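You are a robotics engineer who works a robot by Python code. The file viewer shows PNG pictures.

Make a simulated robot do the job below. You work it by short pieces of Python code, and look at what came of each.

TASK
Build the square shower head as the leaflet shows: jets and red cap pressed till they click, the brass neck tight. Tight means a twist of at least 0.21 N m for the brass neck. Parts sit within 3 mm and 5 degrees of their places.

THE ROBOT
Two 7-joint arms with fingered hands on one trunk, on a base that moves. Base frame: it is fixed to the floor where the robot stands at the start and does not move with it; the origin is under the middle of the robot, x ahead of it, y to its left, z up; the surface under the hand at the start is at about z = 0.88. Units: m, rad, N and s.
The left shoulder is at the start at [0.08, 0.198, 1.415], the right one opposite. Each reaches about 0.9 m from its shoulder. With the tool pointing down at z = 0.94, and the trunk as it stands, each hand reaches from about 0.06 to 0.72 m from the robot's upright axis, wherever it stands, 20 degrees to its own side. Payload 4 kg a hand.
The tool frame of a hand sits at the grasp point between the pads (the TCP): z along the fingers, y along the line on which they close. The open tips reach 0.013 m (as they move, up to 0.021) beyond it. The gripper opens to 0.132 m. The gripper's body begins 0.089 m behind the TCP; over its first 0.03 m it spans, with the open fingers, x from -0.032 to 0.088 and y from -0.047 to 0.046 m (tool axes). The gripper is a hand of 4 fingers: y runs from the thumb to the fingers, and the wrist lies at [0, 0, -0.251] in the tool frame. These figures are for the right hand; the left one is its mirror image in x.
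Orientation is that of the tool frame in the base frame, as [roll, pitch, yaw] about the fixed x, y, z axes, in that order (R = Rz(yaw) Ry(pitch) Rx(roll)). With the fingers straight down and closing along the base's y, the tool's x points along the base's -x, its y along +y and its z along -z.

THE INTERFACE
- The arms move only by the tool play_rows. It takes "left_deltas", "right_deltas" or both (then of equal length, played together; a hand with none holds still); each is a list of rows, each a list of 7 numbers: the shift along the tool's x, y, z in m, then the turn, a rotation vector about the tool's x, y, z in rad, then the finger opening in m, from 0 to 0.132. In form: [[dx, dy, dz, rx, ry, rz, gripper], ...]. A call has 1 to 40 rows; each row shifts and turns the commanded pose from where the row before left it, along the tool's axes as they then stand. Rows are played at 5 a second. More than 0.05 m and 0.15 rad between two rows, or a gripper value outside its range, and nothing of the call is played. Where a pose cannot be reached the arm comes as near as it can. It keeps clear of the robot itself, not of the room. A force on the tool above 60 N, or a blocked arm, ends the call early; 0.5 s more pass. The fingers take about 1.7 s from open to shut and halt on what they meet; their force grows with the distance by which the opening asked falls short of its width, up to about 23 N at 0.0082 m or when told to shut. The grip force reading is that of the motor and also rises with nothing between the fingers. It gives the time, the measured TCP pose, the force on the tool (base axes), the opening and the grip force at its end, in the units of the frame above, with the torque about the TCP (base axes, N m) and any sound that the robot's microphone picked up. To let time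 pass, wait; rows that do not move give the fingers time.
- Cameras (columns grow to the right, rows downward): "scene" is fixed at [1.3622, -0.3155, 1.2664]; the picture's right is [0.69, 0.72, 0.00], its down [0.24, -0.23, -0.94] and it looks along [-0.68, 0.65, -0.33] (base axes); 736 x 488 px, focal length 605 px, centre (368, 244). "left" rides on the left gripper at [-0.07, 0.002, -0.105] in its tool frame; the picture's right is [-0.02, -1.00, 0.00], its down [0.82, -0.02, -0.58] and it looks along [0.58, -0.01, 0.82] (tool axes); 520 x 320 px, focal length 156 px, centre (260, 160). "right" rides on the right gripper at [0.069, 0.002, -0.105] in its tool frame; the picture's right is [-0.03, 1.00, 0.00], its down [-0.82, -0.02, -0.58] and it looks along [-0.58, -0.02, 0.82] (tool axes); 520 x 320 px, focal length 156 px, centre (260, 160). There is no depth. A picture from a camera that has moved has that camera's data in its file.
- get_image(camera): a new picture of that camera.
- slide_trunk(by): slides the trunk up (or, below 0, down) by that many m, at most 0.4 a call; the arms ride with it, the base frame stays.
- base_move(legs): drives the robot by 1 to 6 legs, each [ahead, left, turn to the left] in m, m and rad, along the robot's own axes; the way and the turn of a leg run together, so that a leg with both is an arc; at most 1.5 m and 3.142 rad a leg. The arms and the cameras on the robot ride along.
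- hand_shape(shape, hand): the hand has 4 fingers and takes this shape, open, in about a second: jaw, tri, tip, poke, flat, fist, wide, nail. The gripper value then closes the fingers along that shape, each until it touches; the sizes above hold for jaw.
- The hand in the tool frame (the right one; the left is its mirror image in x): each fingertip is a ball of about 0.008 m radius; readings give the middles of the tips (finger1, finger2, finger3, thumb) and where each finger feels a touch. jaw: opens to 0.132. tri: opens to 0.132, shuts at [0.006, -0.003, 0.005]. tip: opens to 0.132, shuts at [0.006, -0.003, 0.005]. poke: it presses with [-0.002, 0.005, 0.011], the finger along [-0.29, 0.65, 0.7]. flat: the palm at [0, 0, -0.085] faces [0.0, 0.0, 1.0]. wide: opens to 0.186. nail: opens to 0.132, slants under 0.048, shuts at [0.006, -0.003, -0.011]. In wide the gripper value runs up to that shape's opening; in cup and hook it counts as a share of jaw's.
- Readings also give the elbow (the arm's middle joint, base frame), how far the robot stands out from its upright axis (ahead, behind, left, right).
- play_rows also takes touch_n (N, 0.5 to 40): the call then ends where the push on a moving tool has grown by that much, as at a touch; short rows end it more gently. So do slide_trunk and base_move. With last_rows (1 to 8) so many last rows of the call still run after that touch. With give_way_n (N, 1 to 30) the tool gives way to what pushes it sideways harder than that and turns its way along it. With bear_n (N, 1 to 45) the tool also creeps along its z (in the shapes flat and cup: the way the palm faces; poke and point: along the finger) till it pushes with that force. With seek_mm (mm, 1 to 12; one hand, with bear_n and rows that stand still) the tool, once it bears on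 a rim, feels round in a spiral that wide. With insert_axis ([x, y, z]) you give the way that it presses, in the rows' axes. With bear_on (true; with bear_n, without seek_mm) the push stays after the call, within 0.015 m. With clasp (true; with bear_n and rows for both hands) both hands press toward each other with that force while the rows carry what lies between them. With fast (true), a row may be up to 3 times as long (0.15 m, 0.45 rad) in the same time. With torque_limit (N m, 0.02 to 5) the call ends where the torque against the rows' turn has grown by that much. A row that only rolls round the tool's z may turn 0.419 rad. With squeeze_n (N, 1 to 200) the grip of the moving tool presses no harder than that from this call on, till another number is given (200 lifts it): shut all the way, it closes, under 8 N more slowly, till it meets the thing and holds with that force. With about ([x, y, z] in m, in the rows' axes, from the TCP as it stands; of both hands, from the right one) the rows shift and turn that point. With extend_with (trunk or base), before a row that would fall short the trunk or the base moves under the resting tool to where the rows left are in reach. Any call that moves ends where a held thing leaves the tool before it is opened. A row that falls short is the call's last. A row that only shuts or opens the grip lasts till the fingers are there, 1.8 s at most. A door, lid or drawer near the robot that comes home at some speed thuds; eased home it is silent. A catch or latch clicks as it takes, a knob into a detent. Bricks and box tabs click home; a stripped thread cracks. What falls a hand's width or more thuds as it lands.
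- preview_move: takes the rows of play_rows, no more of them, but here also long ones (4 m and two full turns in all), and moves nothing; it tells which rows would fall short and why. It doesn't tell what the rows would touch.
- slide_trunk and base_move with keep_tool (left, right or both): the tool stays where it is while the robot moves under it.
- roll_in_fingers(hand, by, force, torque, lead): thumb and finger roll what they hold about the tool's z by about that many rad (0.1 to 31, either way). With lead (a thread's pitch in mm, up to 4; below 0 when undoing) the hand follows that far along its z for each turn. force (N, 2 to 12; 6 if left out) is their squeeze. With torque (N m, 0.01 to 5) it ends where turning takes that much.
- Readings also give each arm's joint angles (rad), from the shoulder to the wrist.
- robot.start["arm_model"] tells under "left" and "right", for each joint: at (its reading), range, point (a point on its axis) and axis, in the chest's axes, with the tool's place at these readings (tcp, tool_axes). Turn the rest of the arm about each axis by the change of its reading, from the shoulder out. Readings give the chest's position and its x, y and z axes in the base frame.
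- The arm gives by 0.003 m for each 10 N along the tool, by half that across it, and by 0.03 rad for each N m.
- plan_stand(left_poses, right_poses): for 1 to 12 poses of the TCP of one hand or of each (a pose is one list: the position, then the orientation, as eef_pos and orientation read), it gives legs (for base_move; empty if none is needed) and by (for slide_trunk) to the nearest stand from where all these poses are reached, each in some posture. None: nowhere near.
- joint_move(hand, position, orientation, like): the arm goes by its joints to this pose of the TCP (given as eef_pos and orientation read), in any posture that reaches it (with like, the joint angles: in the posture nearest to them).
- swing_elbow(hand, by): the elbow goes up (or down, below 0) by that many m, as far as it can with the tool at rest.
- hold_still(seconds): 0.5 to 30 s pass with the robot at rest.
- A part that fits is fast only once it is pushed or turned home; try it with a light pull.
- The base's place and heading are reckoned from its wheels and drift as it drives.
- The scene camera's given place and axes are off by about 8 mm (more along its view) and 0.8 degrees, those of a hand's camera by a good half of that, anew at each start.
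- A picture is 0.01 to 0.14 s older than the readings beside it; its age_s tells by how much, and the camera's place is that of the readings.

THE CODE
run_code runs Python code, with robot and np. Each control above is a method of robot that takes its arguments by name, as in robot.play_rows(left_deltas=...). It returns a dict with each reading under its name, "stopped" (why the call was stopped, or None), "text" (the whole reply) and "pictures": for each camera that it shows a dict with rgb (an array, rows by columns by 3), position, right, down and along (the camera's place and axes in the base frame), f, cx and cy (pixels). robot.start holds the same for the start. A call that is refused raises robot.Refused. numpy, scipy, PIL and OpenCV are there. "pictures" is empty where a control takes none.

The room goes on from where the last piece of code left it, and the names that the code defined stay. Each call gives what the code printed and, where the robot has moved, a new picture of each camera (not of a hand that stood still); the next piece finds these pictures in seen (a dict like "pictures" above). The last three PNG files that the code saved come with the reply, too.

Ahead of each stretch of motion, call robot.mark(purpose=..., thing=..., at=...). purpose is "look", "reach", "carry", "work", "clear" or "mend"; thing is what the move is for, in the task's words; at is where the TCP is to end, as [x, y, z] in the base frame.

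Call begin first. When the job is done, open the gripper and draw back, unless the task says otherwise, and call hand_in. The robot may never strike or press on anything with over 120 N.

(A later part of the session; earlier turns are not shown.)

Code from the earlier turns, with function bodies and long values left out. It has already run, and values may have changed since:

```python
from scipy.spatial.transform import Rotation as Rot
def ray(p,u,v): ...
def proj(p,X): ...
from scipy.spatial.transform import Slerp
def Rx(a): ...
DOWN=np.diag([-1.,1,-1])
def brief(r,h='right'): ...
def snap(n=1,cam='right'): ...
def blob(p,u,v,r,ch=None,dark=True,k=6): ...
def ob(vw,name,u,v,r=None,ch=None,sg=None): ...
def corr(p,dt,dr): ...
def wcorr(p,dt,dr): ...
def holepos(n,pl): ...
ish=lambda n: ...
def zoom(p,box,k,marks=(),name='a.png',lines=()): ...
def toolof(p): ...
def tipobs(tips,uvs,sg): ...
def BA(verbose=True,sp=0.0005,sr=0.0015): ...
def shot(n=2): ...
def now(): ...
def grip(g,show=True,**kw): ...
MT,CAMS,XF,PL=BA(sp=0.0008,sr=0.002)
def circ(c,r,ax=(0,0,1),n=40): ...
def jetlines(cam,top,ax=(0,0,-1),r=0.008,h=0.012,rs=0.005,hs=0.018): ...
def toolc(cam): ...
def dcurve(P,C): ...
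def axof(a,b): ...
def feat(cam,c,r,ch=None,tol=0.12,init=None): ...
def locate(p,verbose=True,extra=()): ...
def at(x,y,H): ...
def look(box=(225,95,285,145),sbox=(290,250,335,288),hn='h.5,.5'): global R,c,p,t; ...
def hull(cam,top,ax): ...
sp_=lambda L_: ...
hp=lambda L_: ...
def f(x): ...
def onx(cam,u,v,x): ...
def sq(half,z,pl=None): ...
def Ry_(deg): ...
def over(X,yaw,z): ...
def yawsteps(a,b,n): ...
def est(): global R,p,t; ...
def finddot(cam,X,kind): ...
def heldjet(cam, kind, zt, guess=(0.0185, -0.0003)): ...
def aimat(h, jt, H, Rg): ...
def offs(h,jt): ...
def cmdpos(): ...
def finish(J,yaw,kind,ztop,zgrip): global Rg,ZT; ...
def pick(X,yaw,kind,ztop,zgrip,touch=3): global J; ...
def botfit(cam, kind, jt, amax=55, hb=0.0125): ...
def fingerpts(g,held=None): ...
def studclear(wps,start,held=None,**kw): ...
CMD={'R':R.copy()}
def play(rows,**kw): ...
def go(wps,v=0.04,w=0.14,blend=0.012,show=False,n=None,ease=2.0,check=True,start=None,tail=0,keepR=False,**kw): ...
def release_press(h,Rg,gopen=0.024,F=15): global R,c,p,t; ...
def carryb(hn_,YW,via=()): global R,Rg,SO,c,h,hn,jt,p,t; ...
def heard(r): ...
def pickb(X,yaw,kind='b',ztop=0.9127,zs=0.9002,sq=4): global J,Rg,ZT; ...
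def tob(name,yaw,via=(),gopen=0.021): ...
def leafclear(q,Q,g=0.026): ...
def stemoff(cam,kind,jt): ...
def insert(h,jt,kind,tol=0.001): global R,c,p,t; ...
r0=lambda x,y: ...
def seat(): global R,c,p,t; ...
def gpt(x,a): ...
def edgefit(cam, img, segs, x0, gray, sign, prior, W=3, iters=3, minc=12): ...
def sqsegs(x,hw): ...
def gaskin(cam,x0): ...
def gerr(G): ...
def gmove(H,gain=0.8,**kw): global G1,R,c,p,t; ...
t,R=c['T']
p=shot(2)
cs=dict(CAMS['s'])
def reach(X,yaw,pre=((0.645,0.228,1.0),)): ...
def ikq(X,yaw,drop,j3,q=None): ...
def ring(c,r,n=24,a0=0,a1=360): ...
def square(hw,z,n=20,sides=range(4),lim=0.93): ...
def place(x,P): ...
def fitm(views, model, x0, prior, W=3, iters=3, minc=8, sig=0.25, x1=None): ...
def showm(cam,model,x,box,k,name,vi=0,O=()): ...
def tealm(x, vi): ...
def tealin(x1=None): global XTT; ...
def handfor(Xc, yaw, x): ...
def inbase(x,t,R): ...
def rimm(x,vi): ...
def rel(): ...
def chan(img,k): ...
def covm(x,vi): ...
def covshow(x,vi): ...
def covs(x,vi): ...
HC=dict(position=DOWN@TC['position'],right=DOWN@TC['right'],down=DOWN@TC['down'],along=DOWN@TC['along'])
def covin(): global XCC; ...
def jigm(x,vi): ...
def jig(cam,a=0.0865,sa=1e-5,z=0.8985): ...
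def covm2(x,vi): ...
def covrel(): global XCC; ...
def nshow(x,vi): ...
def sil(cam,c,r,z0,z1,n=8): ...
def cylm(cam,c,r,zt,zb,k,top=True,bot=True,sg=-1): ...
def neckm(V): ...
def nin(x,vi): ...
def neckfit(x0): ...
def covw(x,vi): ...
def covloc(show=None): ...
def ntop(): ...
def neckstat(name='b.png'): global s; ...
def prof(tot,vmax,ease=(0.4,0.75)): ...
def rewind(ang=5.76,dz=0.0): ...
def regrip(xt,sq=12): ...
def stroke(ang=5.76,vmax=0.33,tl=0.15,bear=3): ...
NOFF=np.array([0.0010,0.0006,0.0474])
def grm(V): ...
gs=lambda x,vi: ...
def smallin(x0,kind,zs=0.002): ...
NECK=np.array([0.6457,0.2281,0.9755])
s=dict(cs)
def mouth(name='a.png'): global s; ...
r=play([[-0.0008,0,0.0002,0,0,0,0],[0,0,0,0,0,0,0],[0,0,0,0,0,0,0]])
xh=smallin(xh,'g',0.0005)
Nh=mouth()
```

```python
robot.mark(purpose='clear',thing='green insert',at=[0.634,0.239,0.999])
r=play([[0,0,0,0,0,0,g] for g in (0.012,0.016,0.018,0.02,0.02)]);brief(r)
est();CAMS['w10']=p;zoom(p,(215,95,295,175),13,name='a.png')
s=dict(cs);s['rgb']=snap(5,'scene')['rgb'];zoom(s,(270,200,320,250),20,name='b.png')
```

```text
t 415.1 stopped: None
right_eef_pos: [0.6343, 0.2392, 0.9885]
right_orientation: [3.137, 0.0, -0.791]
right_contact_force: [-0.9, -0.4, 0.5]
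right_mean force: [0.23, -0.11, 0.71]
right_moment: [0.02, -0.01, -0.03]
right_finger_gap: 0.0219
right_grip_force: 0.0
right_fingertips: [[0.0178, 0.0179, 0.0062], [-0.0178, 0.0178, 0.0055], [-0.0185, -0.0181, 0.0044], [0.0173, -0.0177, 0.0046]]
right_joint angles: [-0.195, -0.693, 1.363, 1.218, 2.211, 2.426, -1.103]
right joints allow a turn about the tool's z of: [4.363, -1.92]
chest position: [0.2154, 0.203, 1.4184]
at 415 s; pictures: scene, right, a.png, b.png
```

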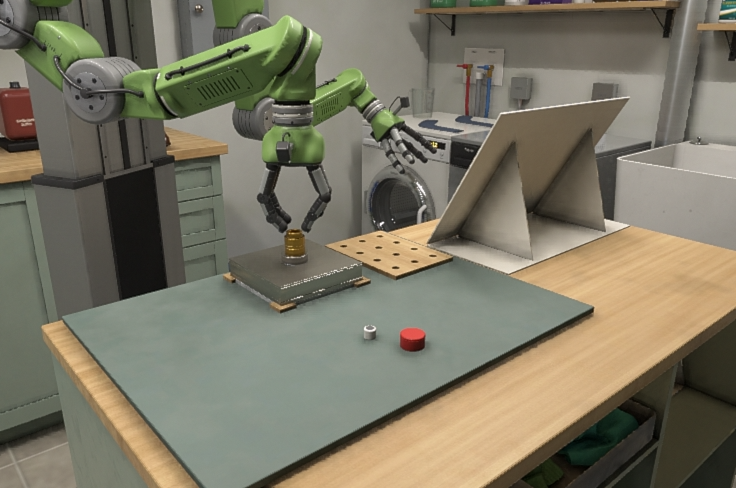

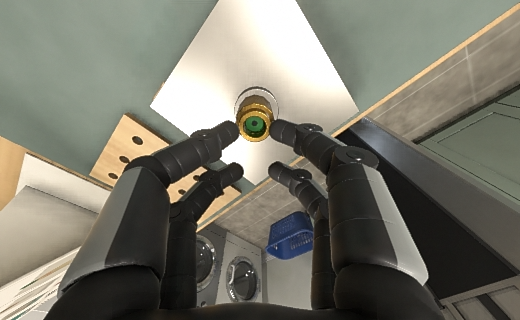

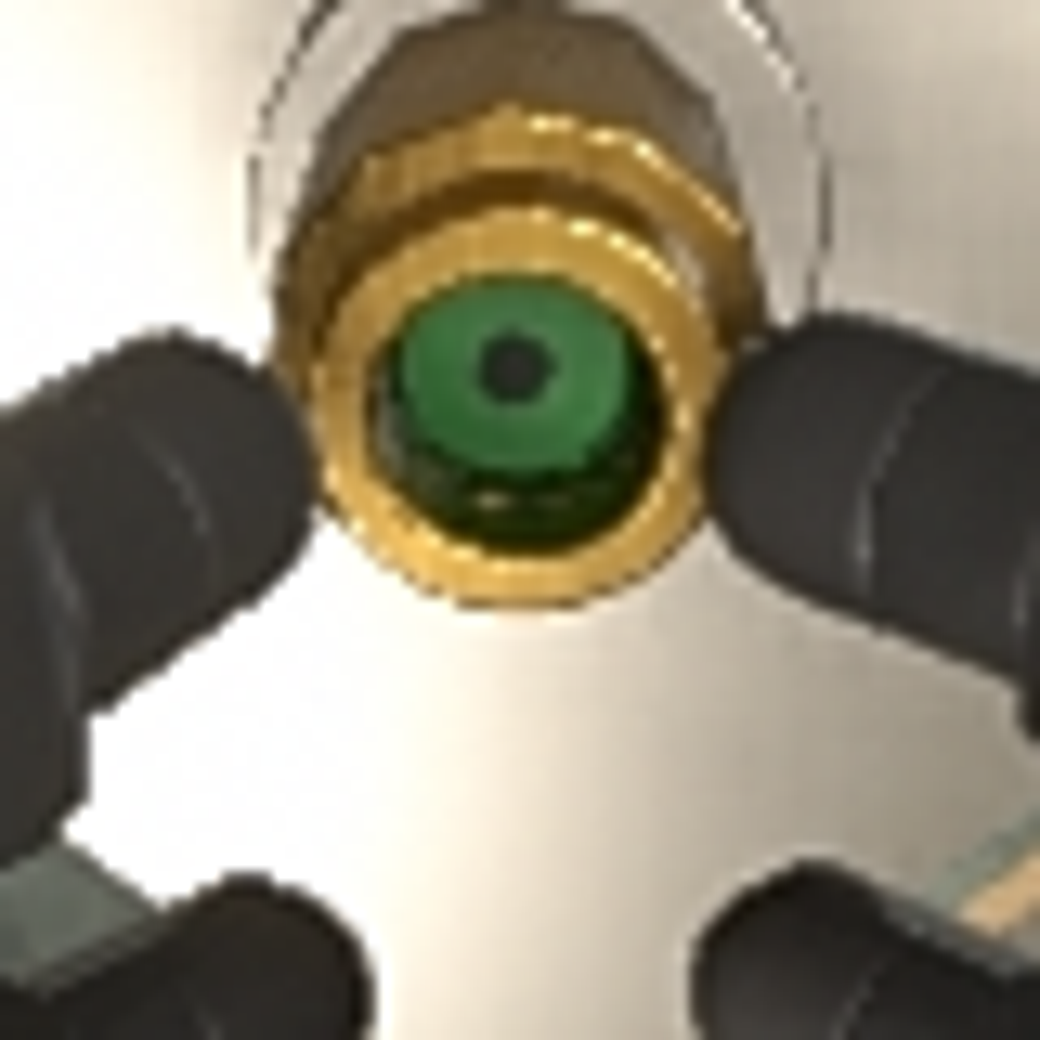

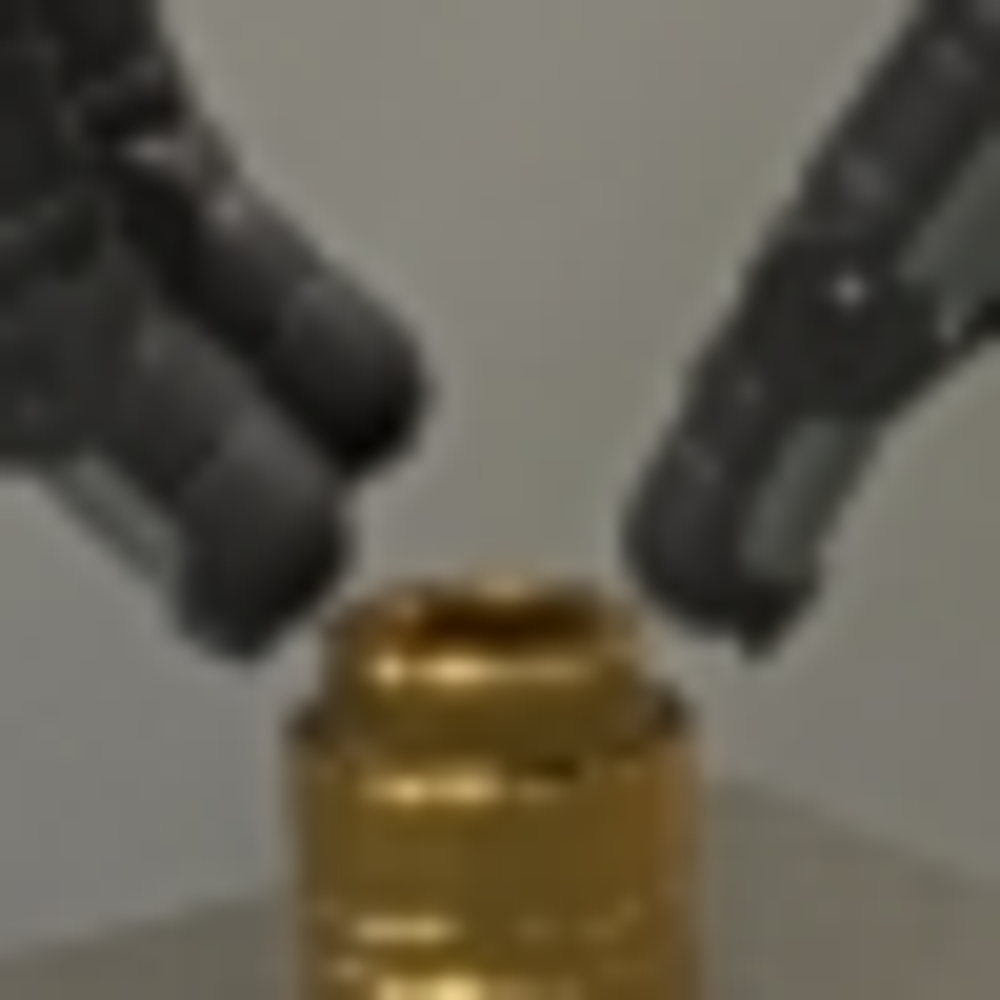

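```python
cam=dict(p);cam.update(HC)
m=lambda x,vi:[(*ring([0,0,0],0.0088,24),'lum',1),(*ring([0,0,0],0.0124,12,130,230),'lum',-1),(*ring([0,0,0],0.0124,12,-50,50),'lum',1)]
x,n,e,O=fitm([cam],m,[*Nh,0,0,0],[.002,.002,.0002,1e-4,1e-4,1e-5],W=2);print(x[:3].round(4),n,e)
o,d=ray(cam,215+517/13,95+368/13);k=(x[0]-o[0])/d[0];print('green top below mouth',x[2]-(o+k*d)[2])
robot.mark(purpose='reach',thing='white filter',at=[0.847,0.196,0.909])
CMD['R']=Slerp([0,1],Rot.from_matrix([CMD['R'],R])) (0.5).as_matrix()
q,Q=over((0.8612,0.1846),142,0.928)
wps=[(t+[0,0,0.013],R,0.024),((0.70,0.228,1.0),Ry_(137),0.026),(q+[-0.02,0.004,0.02],Q,0.026),(q,Q,0.026)]
r=go(wps,start=(t,R),v=0.028,blend=0.006,tail=1);brief(r)
CAMS['w11']=est();print(t)
s=dict(cs);s['rgb']=snap(5,'scene')['rgb']
zoom(p,(225,90,285,150),16,marks=[proj(p,XF['wh'])],name='a.png');zoom(s,(345,305,395,350),20,name='b.png')
```

```text
[-0.0171  0.0004 -0.0128] 47 0.31
green top below mouth 0.008630234973684826
t 418.0 stopped: None
right_eef_pos: [0.849, 0.1962, 0.928]
right_orientation: [-3.139, -0.003, -0.663]
right_contact_force: [0.5, -0.1, -0.1]
right_moment: [0.03, -0.02, 0.0]
right_finger_gap: 0.0271
right_grip_force: 0.0
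right_fingertips: [[0.0184, 0.0203, 0.0047], [-0.019, 0.0208, 0.0043], [-0.0183, -0.0209, 0.005], [0.0176, -0.0215, 0.0041]]
right_joint angles: [0.126, 0.192, 0.82, 0.632, 2.477, 2.005, -1.283]
right joints allow a turn about the tool's z of: [4.363, -1.745]
chest position: [0.2152, 0.2044, 1.4179]
[0.848  0.1961 0.9275]
at 418 s; pictures: scene, right, a.png, b.png
```

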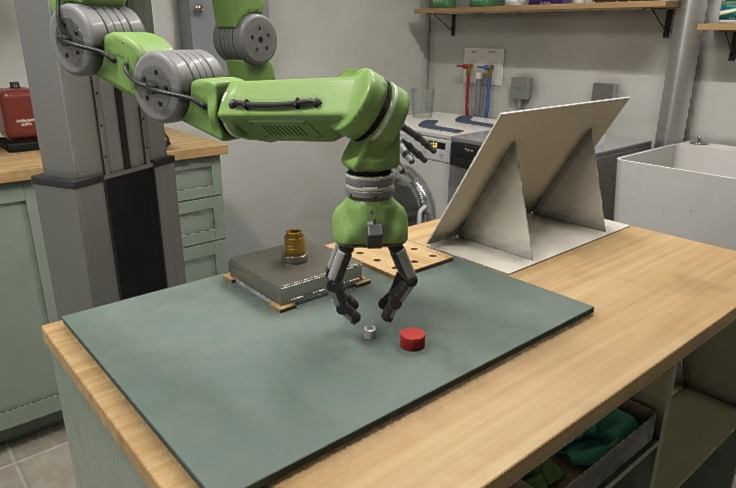

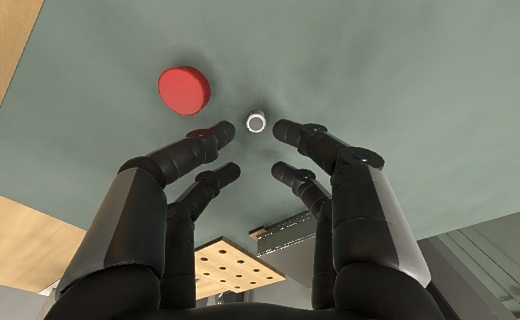

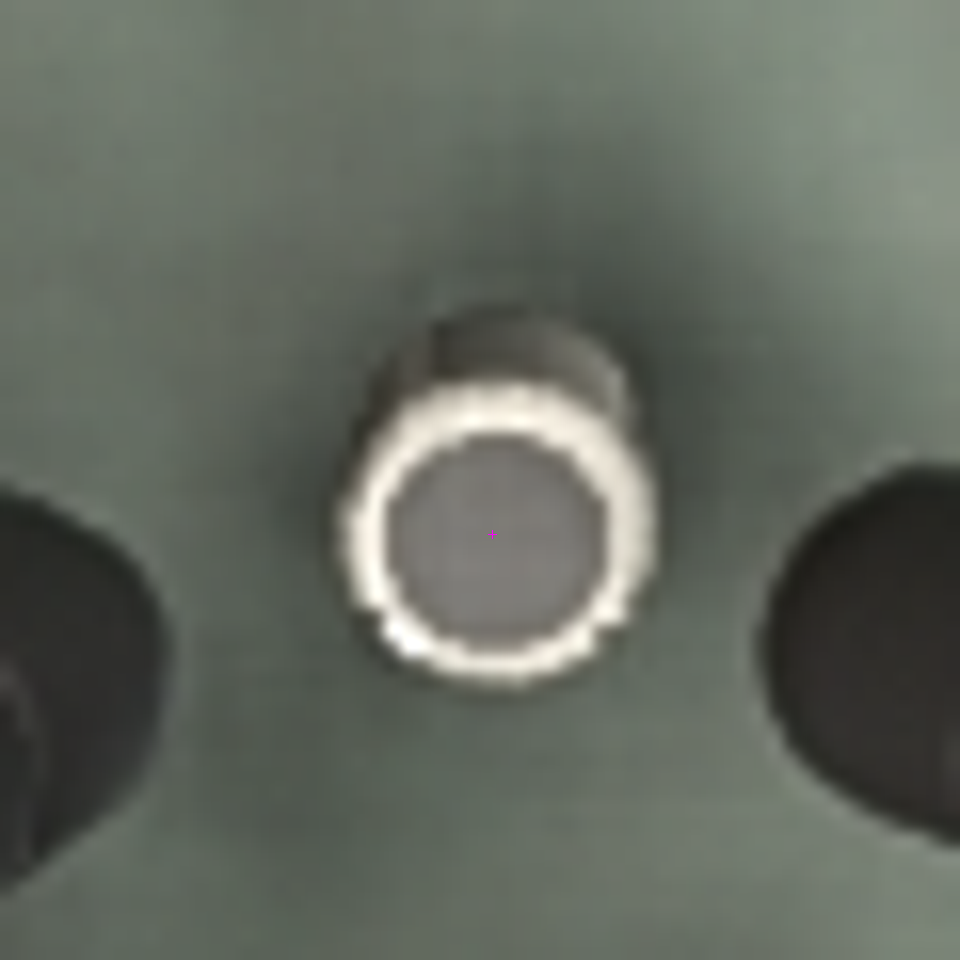

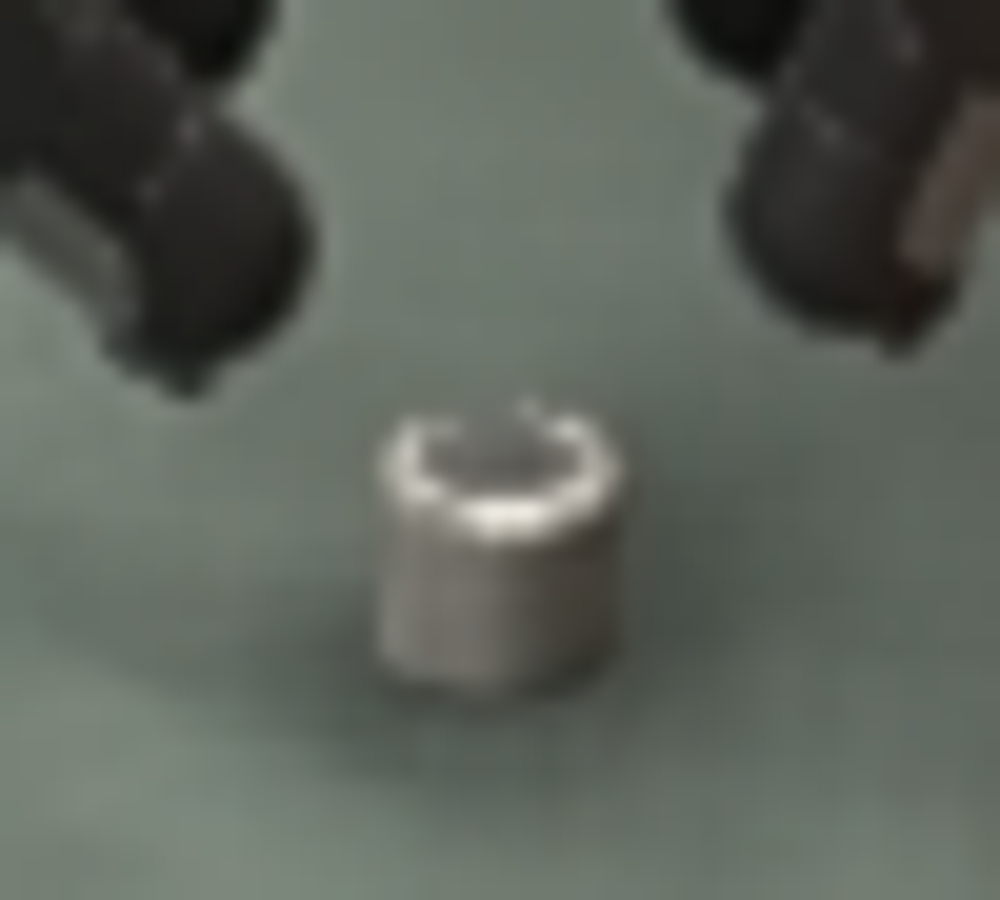

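```python
WH=[0.0056,0.0079]
def whin(x0,zs):
    est();cam=dict(p);cam.update(HC)
    m=lambda x,vi:[(*ring([0,0,0.0007],WH[0],24),'lum',1),(*ring([0,0,0],WH[1],10,-55,55),'lum',-1),(*ring([0,0,0],WH[1],10,125,235),'lum',-1)]
    x,n,e,O=fitm([cam],m,[*x0,0,0,0],[.003,.003,zs,1e-4,1e-4,1e-5],W=3.5,iters=4);print('top in hand',x[:3].round(4),n,e);showm(cam,m,x,(225,100,285,160),16,'a.png');return x[:3]
xh=whin([-0.0175,0,0.9063-t[2]],0.0002);Wp=t+R@DOWN.T@xh;print(Wp)
CMD['R']=Slerp([0,1],Rot.from_matrix([CMD['R'],R])) (0.5).as_matrix()
q,Q=over(Wp,142,0.9080)
r=go([(q+[0,0,0.011],Q,0.026),(q,Q,0.024)],start=(t,R),v=0.007,blend=0.002,tail=2);brief(r)
est();xh=whin([-0.018,0,0.9063-t[2]],0.0003);print(t)
s=dict(cs);s['rgb']=snap(5,'scene')['rgb'];zoom(s,(345,305,395,350),20,name='b.png')
```

```text
top in hand [-0.0169  0.0011 -0.0212] 44 0.1
[0.8607 0.1849 0.9064]
t 419.4 stopped: None
right_eef_pos: [0.8457, 0.1953, 0.9094]
right_orientation: [-3.138, -0.003, -0.663]
right_contact_force: [-0.3, -0.3, 0.1]
right_mean force: [0.0, 0.5, -0.26]
right_moment: [-0.01, -0.01, 0.01]
right_finger_gap: 0.0225
right_grip_force: 0.1
right_fingertips: [[0.0178, 0.02, 0.0061], [-0.0176, 0.02, 0.0043], [-0.0173, -0.0208, 0.0061], [0.018, -0.0199, 0.0059]]
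right_joint angles: [0.126, 0.192, 0.778, 0.637, 2.506, 1.951, -1.255]
right joints allow a turn about the tool's z of: [4.363, -1.745]
chest position: [0.2155, 0.2045, 1.4179]
top in hand [-0.0184 -0.0011 -0.003 ] 44 0.19
[0.8449 0.1956 0.9094]
at 419 s; pictures: scene, right, a.png, b.png
```

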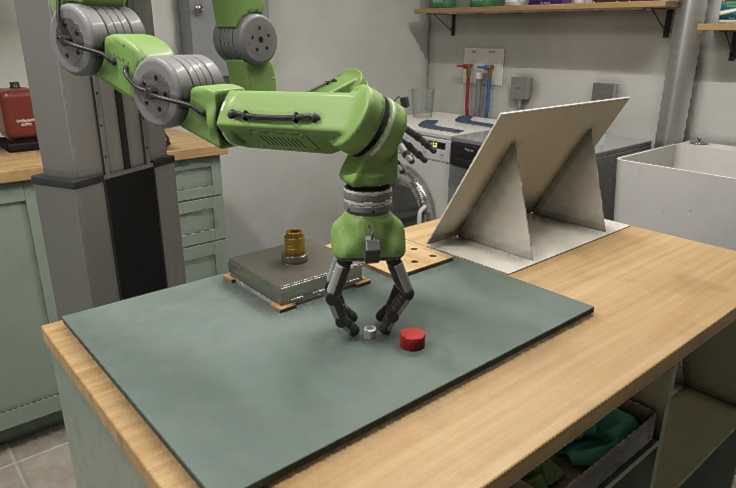

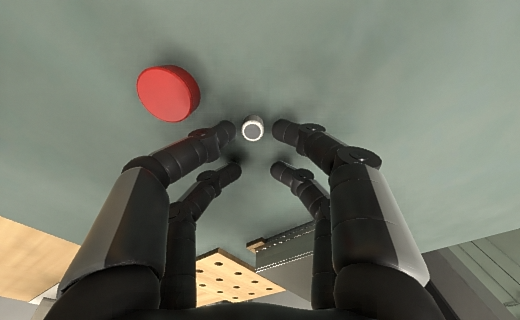

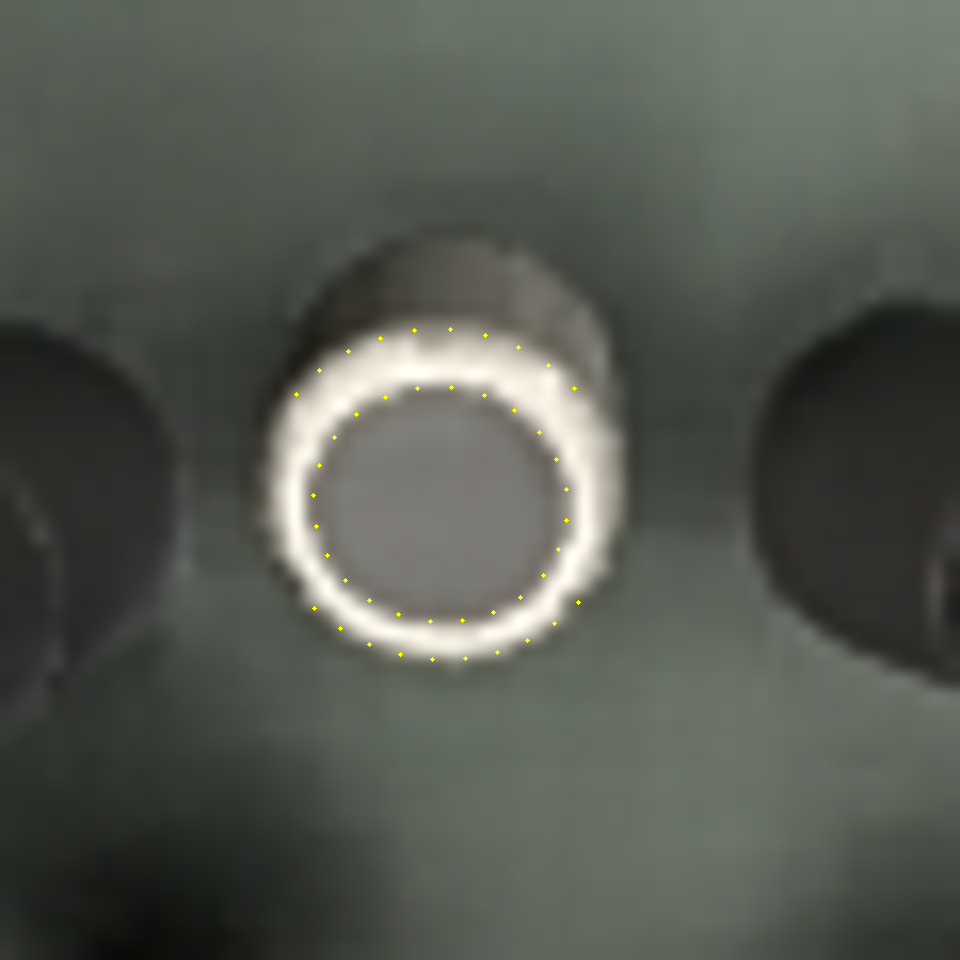

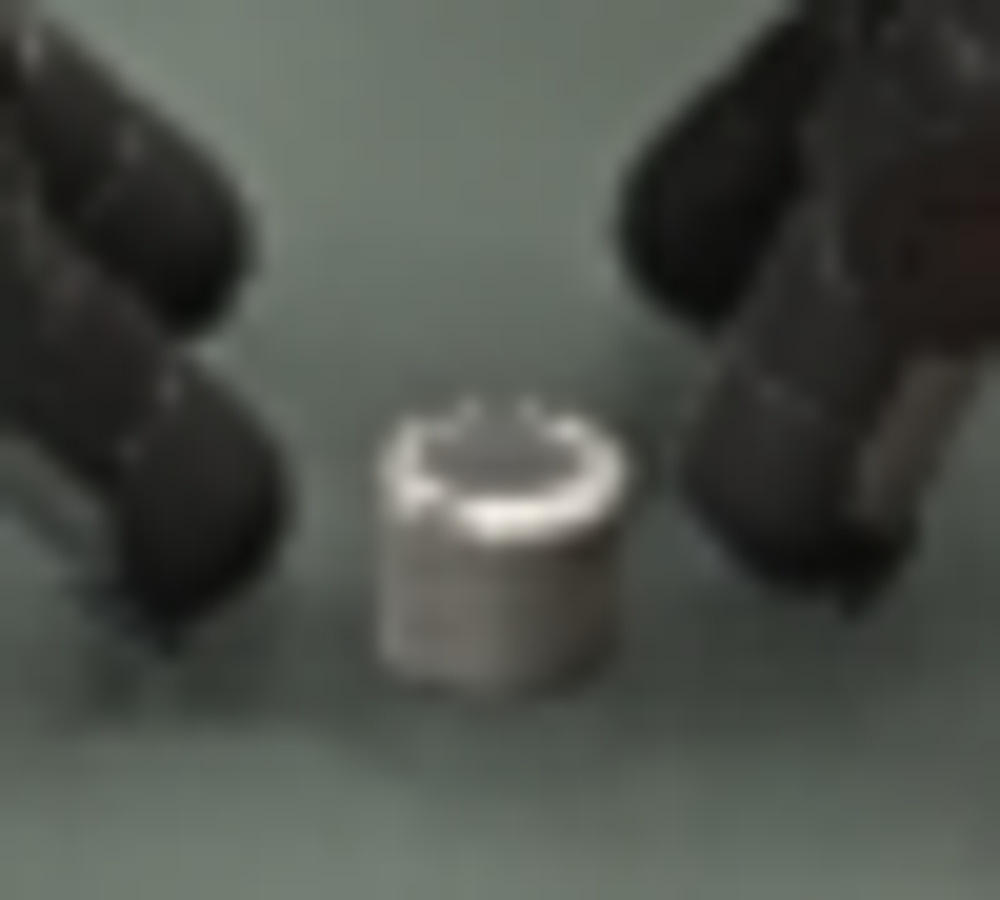

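```python
rows=[[0.0003,-0.0007,0.001,0,0,0,0.022],[0,0,0.0006,0,0,0,0.02],[0,0,0,0,0,0,0.0]]+[[0,0,0,0,0,0,0.0]]*4
r=play(rows,squeeze_n=4);brief(r)
est();xh=whin([-0.018,0,0.9063-t[2]],0.0003);print(t)
tch=r['right_touch'];print(tch)
assert xh[2]>-0.0028 and abs(xh[0]+0.018)<0.0016
robot.mark(purpose='carry',thing='white filter',at=[0.632,0.240,0.988])
r=play([[0,0,-0.002,0,0,0,0],[0,0,-0.004,0,0,0,0],[0,0,-0.005,0,0,0,0],[0,0,-0.003,0,0,0,0]]);print(r['stopped'],r['right_touch'])
xh=whin(xh,0.0004);print(t)
s=dict(cs);s['rgb']=snap(5,'scene')['rgb'];zoom(s,(345,298,395,343),20,name='b.png')
```

```text
t 421.3 stopped: None
right_eef_pos: [0.8467, 0.1964, 0.9075]
right_orientation: [-3.139, -0.003, -0.663]
right_contact_force: [-0.1, -0.9, -0.5]
right_mean force: [-0.17, -0.08, 0.16]
right_moment: [0.0, 0.04, -0.05]
right_finger_gap: 0.0072
right_grip_force: 4.0
right_fingertips: [[0.0181, 0.0158, 0.0054], [-0.0172, 0.0076, 0.005], [-0.0179, -0.0062, 0.0053], [0.0178, -0.0131, 0.0046]]
right_touch: [[0.0184, 0.0098, 0.0048], -, -, [0.0191, -0.0061, 0.0052]]
right_joint angles: [0.126, 0.201, 0.766, 0.632, 2.512, 1.941, -1.25]
right joints allow a turn about the tool's z of: [4.363, -1.745]
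chest position: [0.2156, 0.2045, 1.4179]
top in hand [-0.0177  0.0016 -0.0007] 44 0.2
[0.8466 0.1967 0.9074]
[[0.0184, 0.0098, 0.0048], None, None, [0.0191, -0.0061, 0.0052]]
None [[0.0178, 0.0087, 0.0052], None, None, [0.0189, -0.0066, 0.0053]]
top in hand [-0.0179  0.0015 -0.0003] 44 0.2
[0.847  0.1954 0.9209]
at 423 s; pictures: scene, right, a.png, b.png
```

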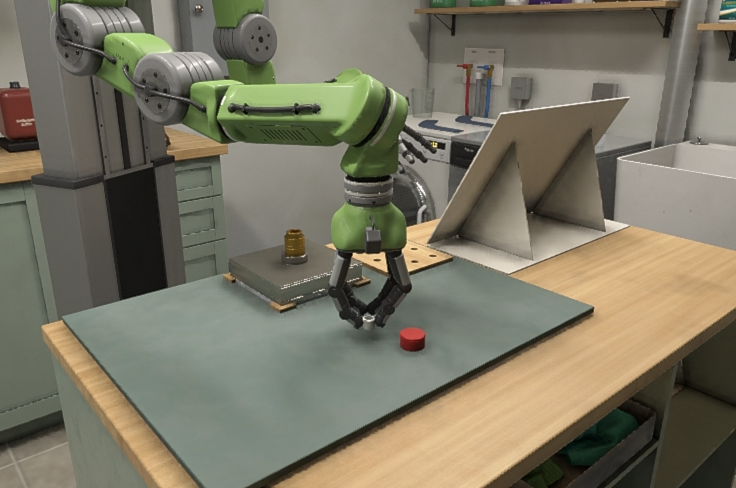

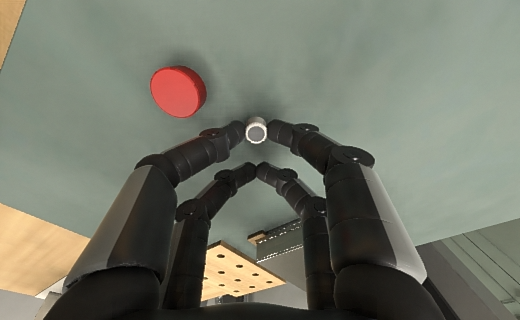

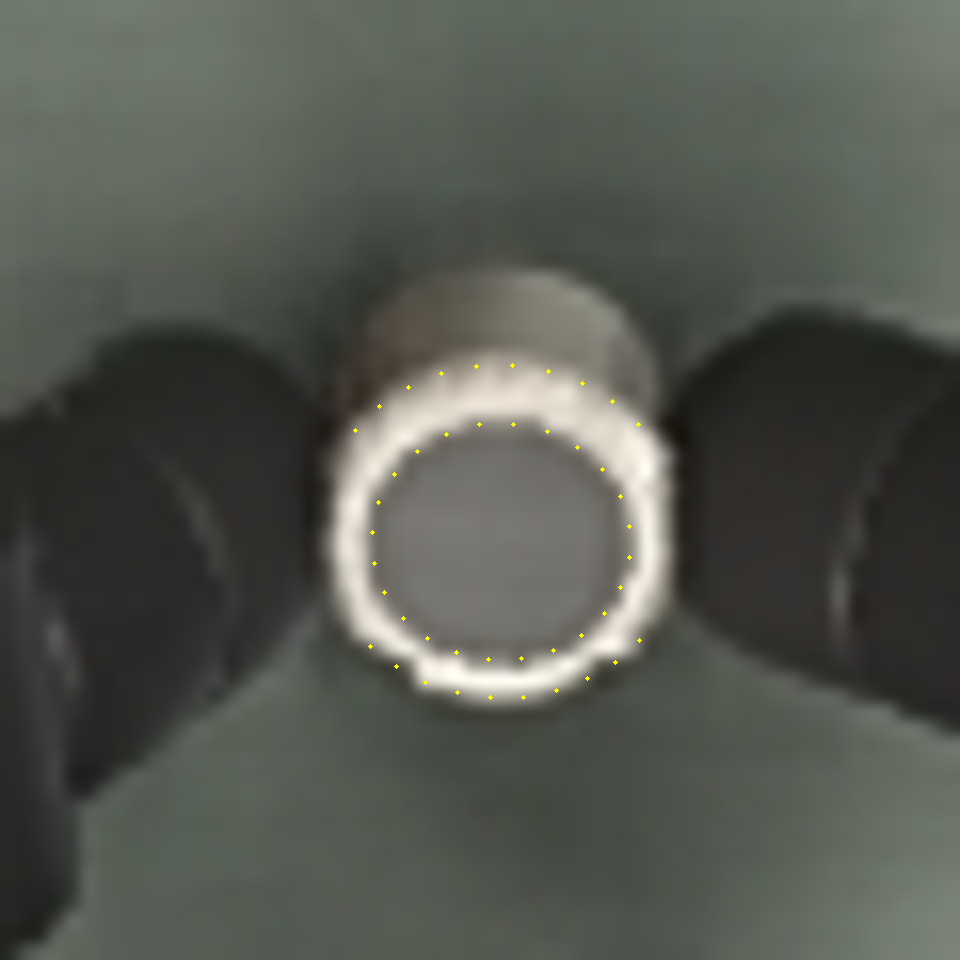

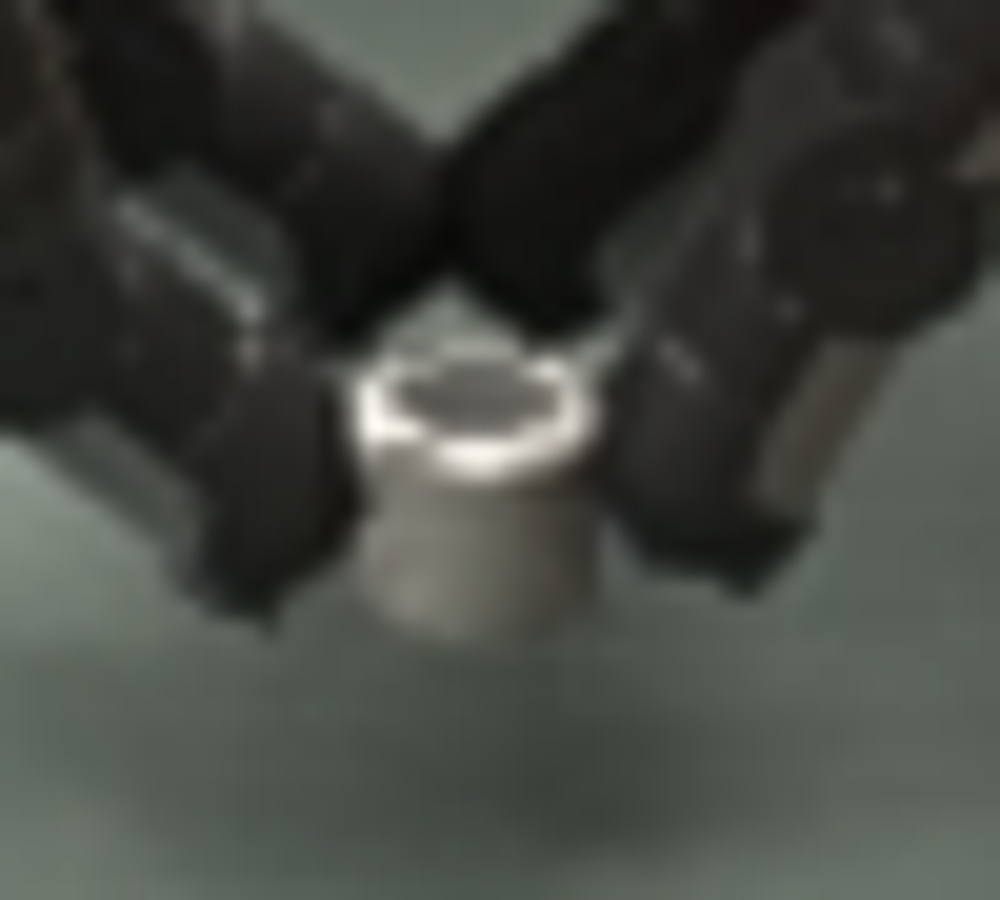

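```python
CMD['R']=Slerp([0,1],Rot.from_matrix([CMD['R'],R])) (0.5).as_matrix()
xh[2]=-0.001;xh[0]=-0.0176
Q=Ry_(137);GB=xh+[0,0,-0.0128]
q=NECK+[0,0,0.0045]-Q@DOWN.T@GB;print(q)
r=go([(t+[-0.012,0.002,0.03],R,0),(q+[0.085,-0.02,0.011],Q,0),(q+[0.007,-0.002,0.008],Q,0),(q,Q,0)],start=(t,R),v=0.028,blend=0.007,ease=3,tail=2);brief(r)
def whin2(x0):
    est();cam=dict(p);cam.update(HC)
    m=lambda x,vi:[(*ring([0,0,0.0007],WH[0],24),'lum',1),(*ring([0,0,0],WH[1],10,125,235),'lum',-1)]
    x,n,e,O=fitm([cam],m,[x0[0],x0[1],-0.001,0,0,0],[.003,.003,.0001,1e-4,1e-4,1e-5],W=2.5,iters=3);print('top in hand',x[:3].round(4),n,e);return x[:3]
xh=whin2(xh);Nh=mouth();print((Nh-xh).round(4))
```

```text
[0.6339 0.2412 0.9938]
t 425.7 stopped: None
right_eef_pos: [0.6353, 0.2413, 0.9931]
right_orientation: [3.141, 0.0, -0.749]
right_contact_force: [-0.3, -0.2, -0.5]
right_mean force: [-0.26, 0.07, -0.24]
right_moment: [0.0, -0.03, -0.01]
right_finger_gap: 0.0071
right_grip_force: 4.2
right_fingertips: [[0.0181, 0.0158, 0.0054], [-0.0172, 0.0076, 0.005], [-0.0179, -0.0062, 0.0053], [0.0178, -0.0131, 0.0046]]
right_touch: [[0.0179, 0.0086, 0.0055], -, -, [0.0195, -0.0062, 0.0045]]
right_joint angles: [-0.199, -0.682, 1.36, 1.229, 2.192, 2.454, -1.161]
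right joints allow a turn about the tool's z of: [4.363, -1.92]
chest position: [0.2156, 0.2036, 1.4177]
top in hand [-0.0177  0.0015 -0.001 ] 34 0.15
cover seen [0.6445 0.2262 0.928 ] [ 0.21 -0.21 -2.82] 123 0.2
mouth in hand: by cover [-0.018   0.0036 -0.0179] by rim [-0.018   0.0037 -0.018 ] 47 0.29
[-0.0003  0.0022 -0.017 ]
at 426 s; pictures: scene, right, a.png, b.png
```

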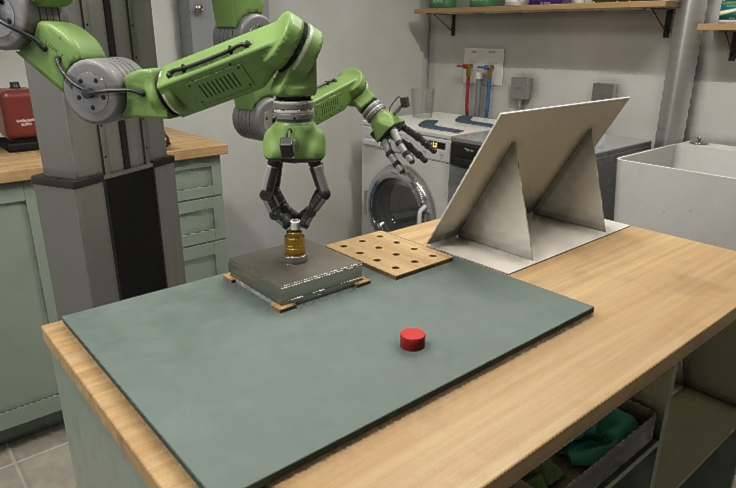

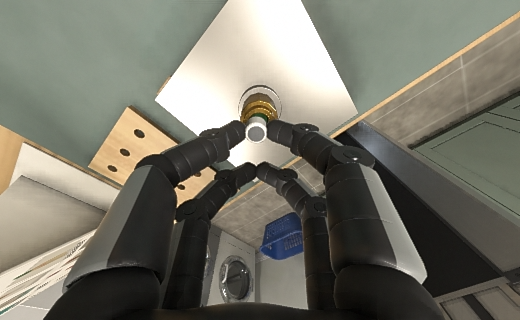

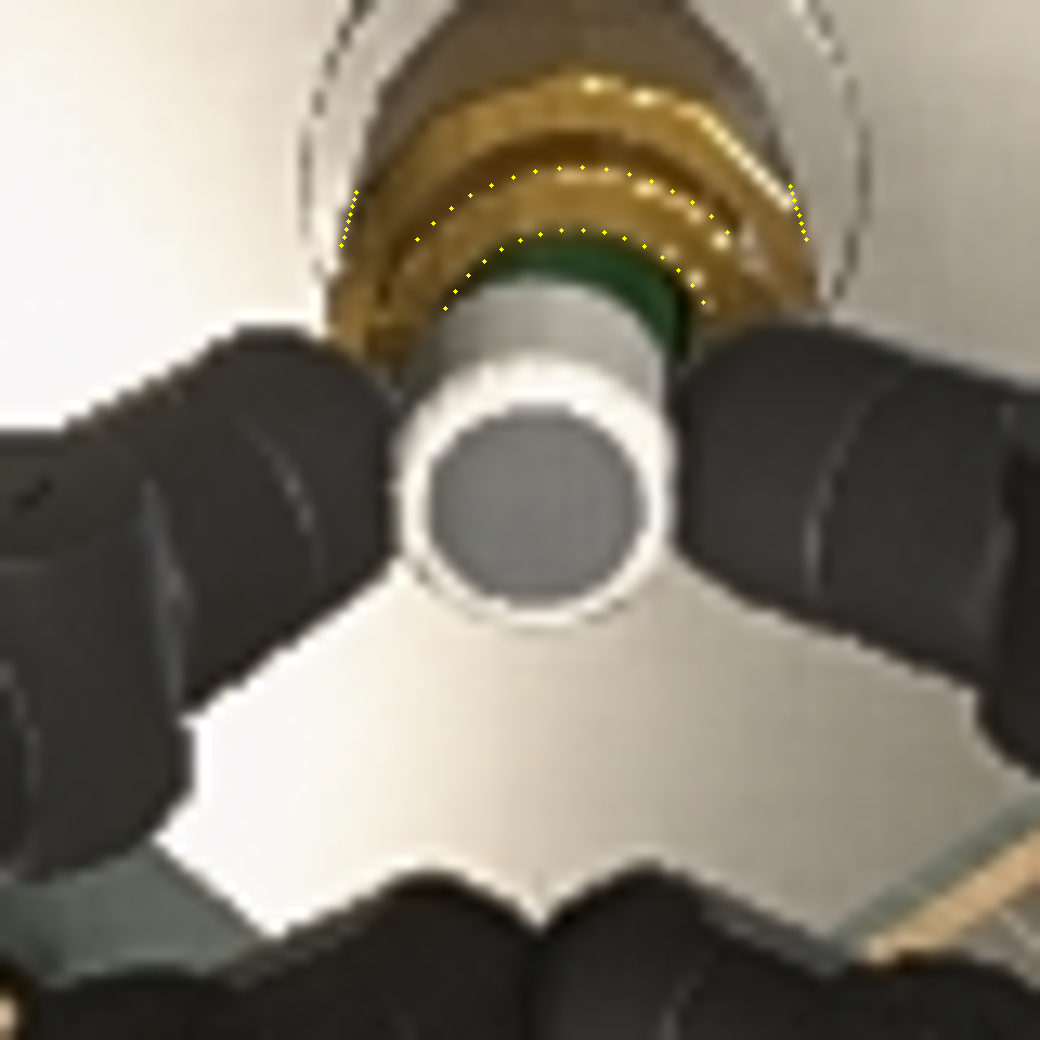

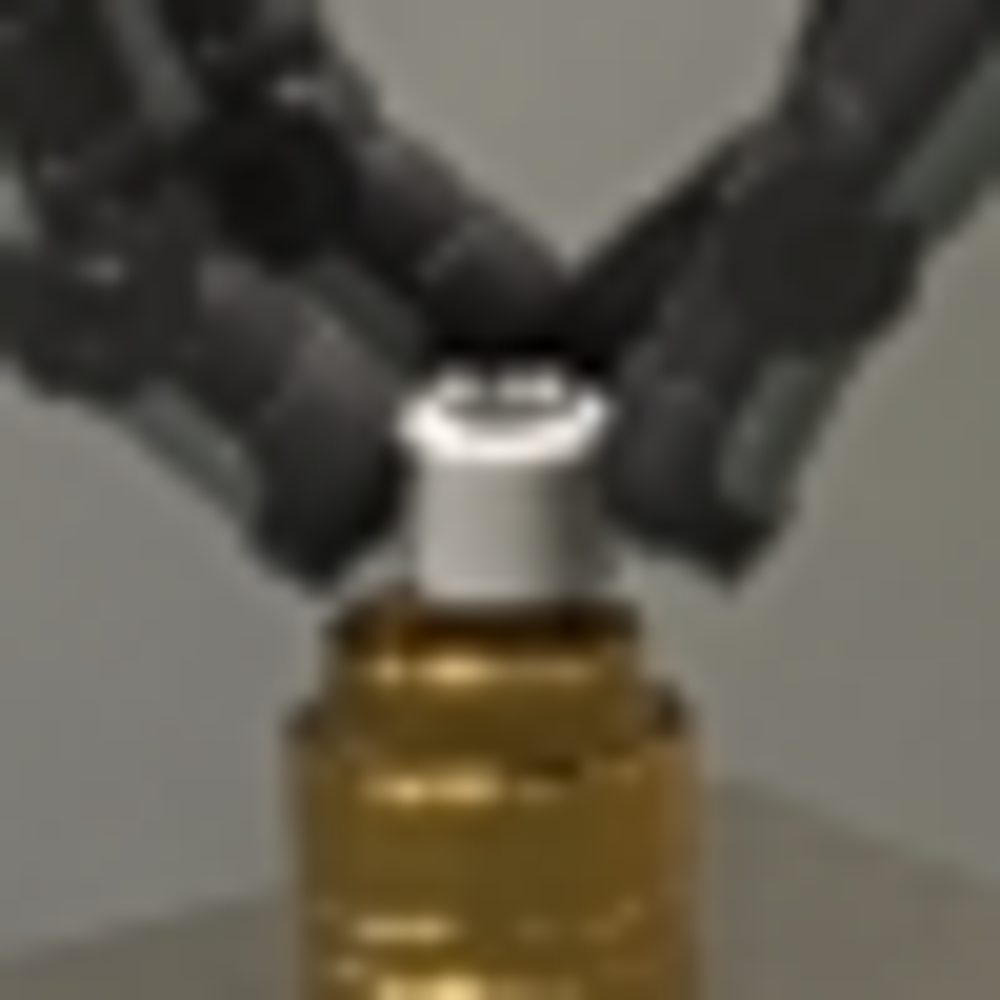

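```python
r=play([[0.0001,0.0012,0.001,0,0,0,0],[0,0.0009,0.0015,0,0,0,0],[0,0,0,0,0,0,0],[0,0,0,0,0,0,0]]);print(r['stopped'],r['right_mean force'])
xh=whin2(xh);Nh=mouth();print((Nh-xh).round(4))
```

```text
None [0.01, -0.37, -0.11]
top in hand [-0.0178  0.0011 -0.001 ] 34 0.22
cover seen [0.6444 0.2273 0.9276] [ 0.13 -0.2  -2.88] 139 0.2
mouth in hand: by cover [-0.0187  0.0016 -0.0154] by rim [-0.0189  0.0016 -0.0154] 48 0.21
[-0.0011  0.0005 -0.0145]
at 427 s; pictures: scene, a.png, b.png
```

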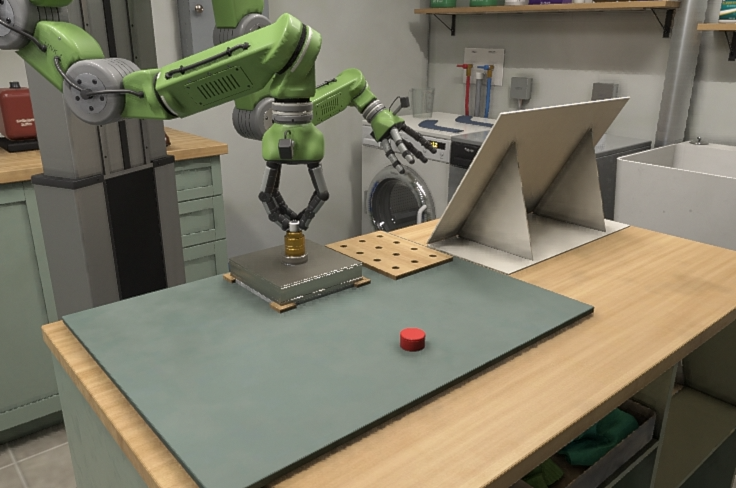

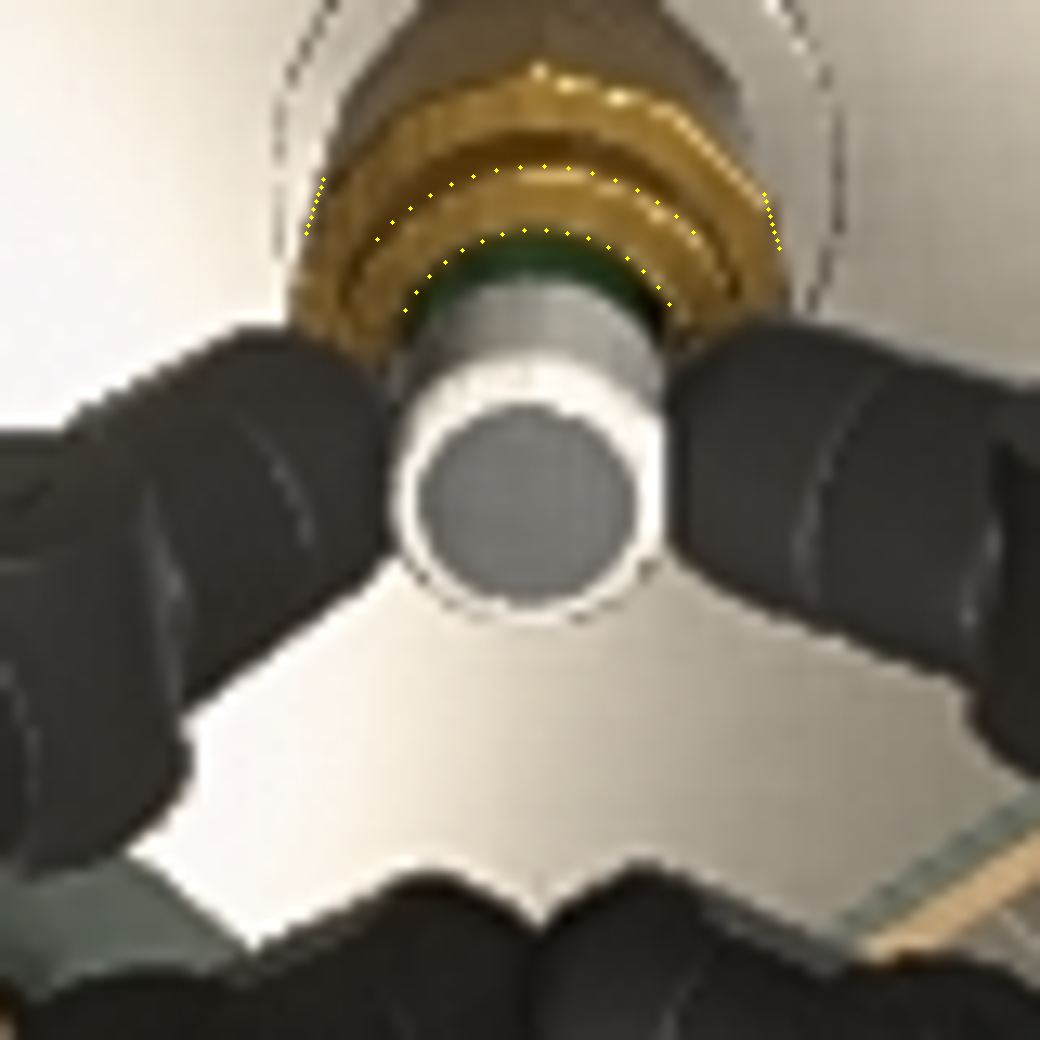

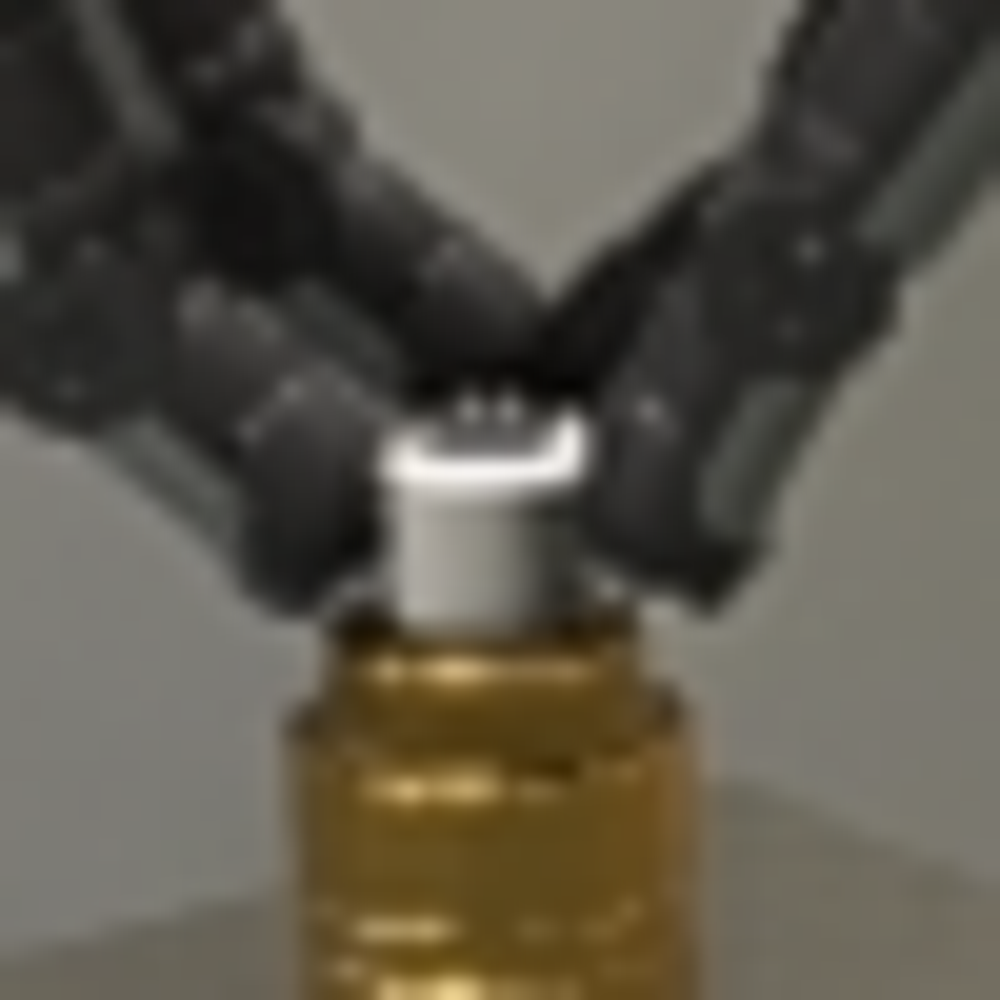

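```python
r=play([[0.0005,0.0003,0.0006,0,0,0,0]]+[[0,0,0.0009,0,0,0,0]]*5,touch_n=2.0);brief(r)
xh=whin2(xh);Nh=mouth();print((Nh-xh).round(4))
```

```text
t 428.1 stopped: stopped in row 5 (right hand): the force on the tool changed by as much as was asked; the commanded pose now lies on the row's line, as far along as the tool got
right_eef_pos: [0.6342, 0.238, 0.9906]
right_orientation: [3.141, 0.0, -0.749]
right_contact_force: [-0.7, 0.0, 0.4]
right_moment: [0.02, 0.03, 0.0]
right_finger_gap: 0.0064
right_grip_force: 3.6
right_fingertips: [[0.0181, 0.0158, 0.0054], [-0.0172, 0.0076, 0.005], [-0.0179, -0.0062, 0.0053], [0.0184, -0.0129, 0.0061]]
right_touch: [[0.0188, 0.01, 0.0059], -, -, [0.0188, -0.0068, 0.0063]]
right_joint angles: [-0.194, -0.688, 1.347, 1.241, 2.201, 2.442, -1.157]
right joints allow a turn about the tool's z of: [4.363, -1.92]
chest position: [0.2156, 0.2035, 1.4177]
stopped in row 5 (right hand): the force on the tool changed by as much as was asked; the commanded pose now lies on the row's line, as far along as the tool got
top in hand [-0.0179  0.0008 -0.001 ] 34 0.2
cover seen [0.645  0.2266 0.9283] [ 0.21 -0.24 -2.84] 121 0.21
mouth in hand: by cover [-0.0169  0.0008 -0.0144] by rim [-0.0168  0.0007 -0.0146] 37 0.25
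[ 0.0011 -0.0001 -0.0135]
at 428 s; pictures: scene, a.png, b.png
```

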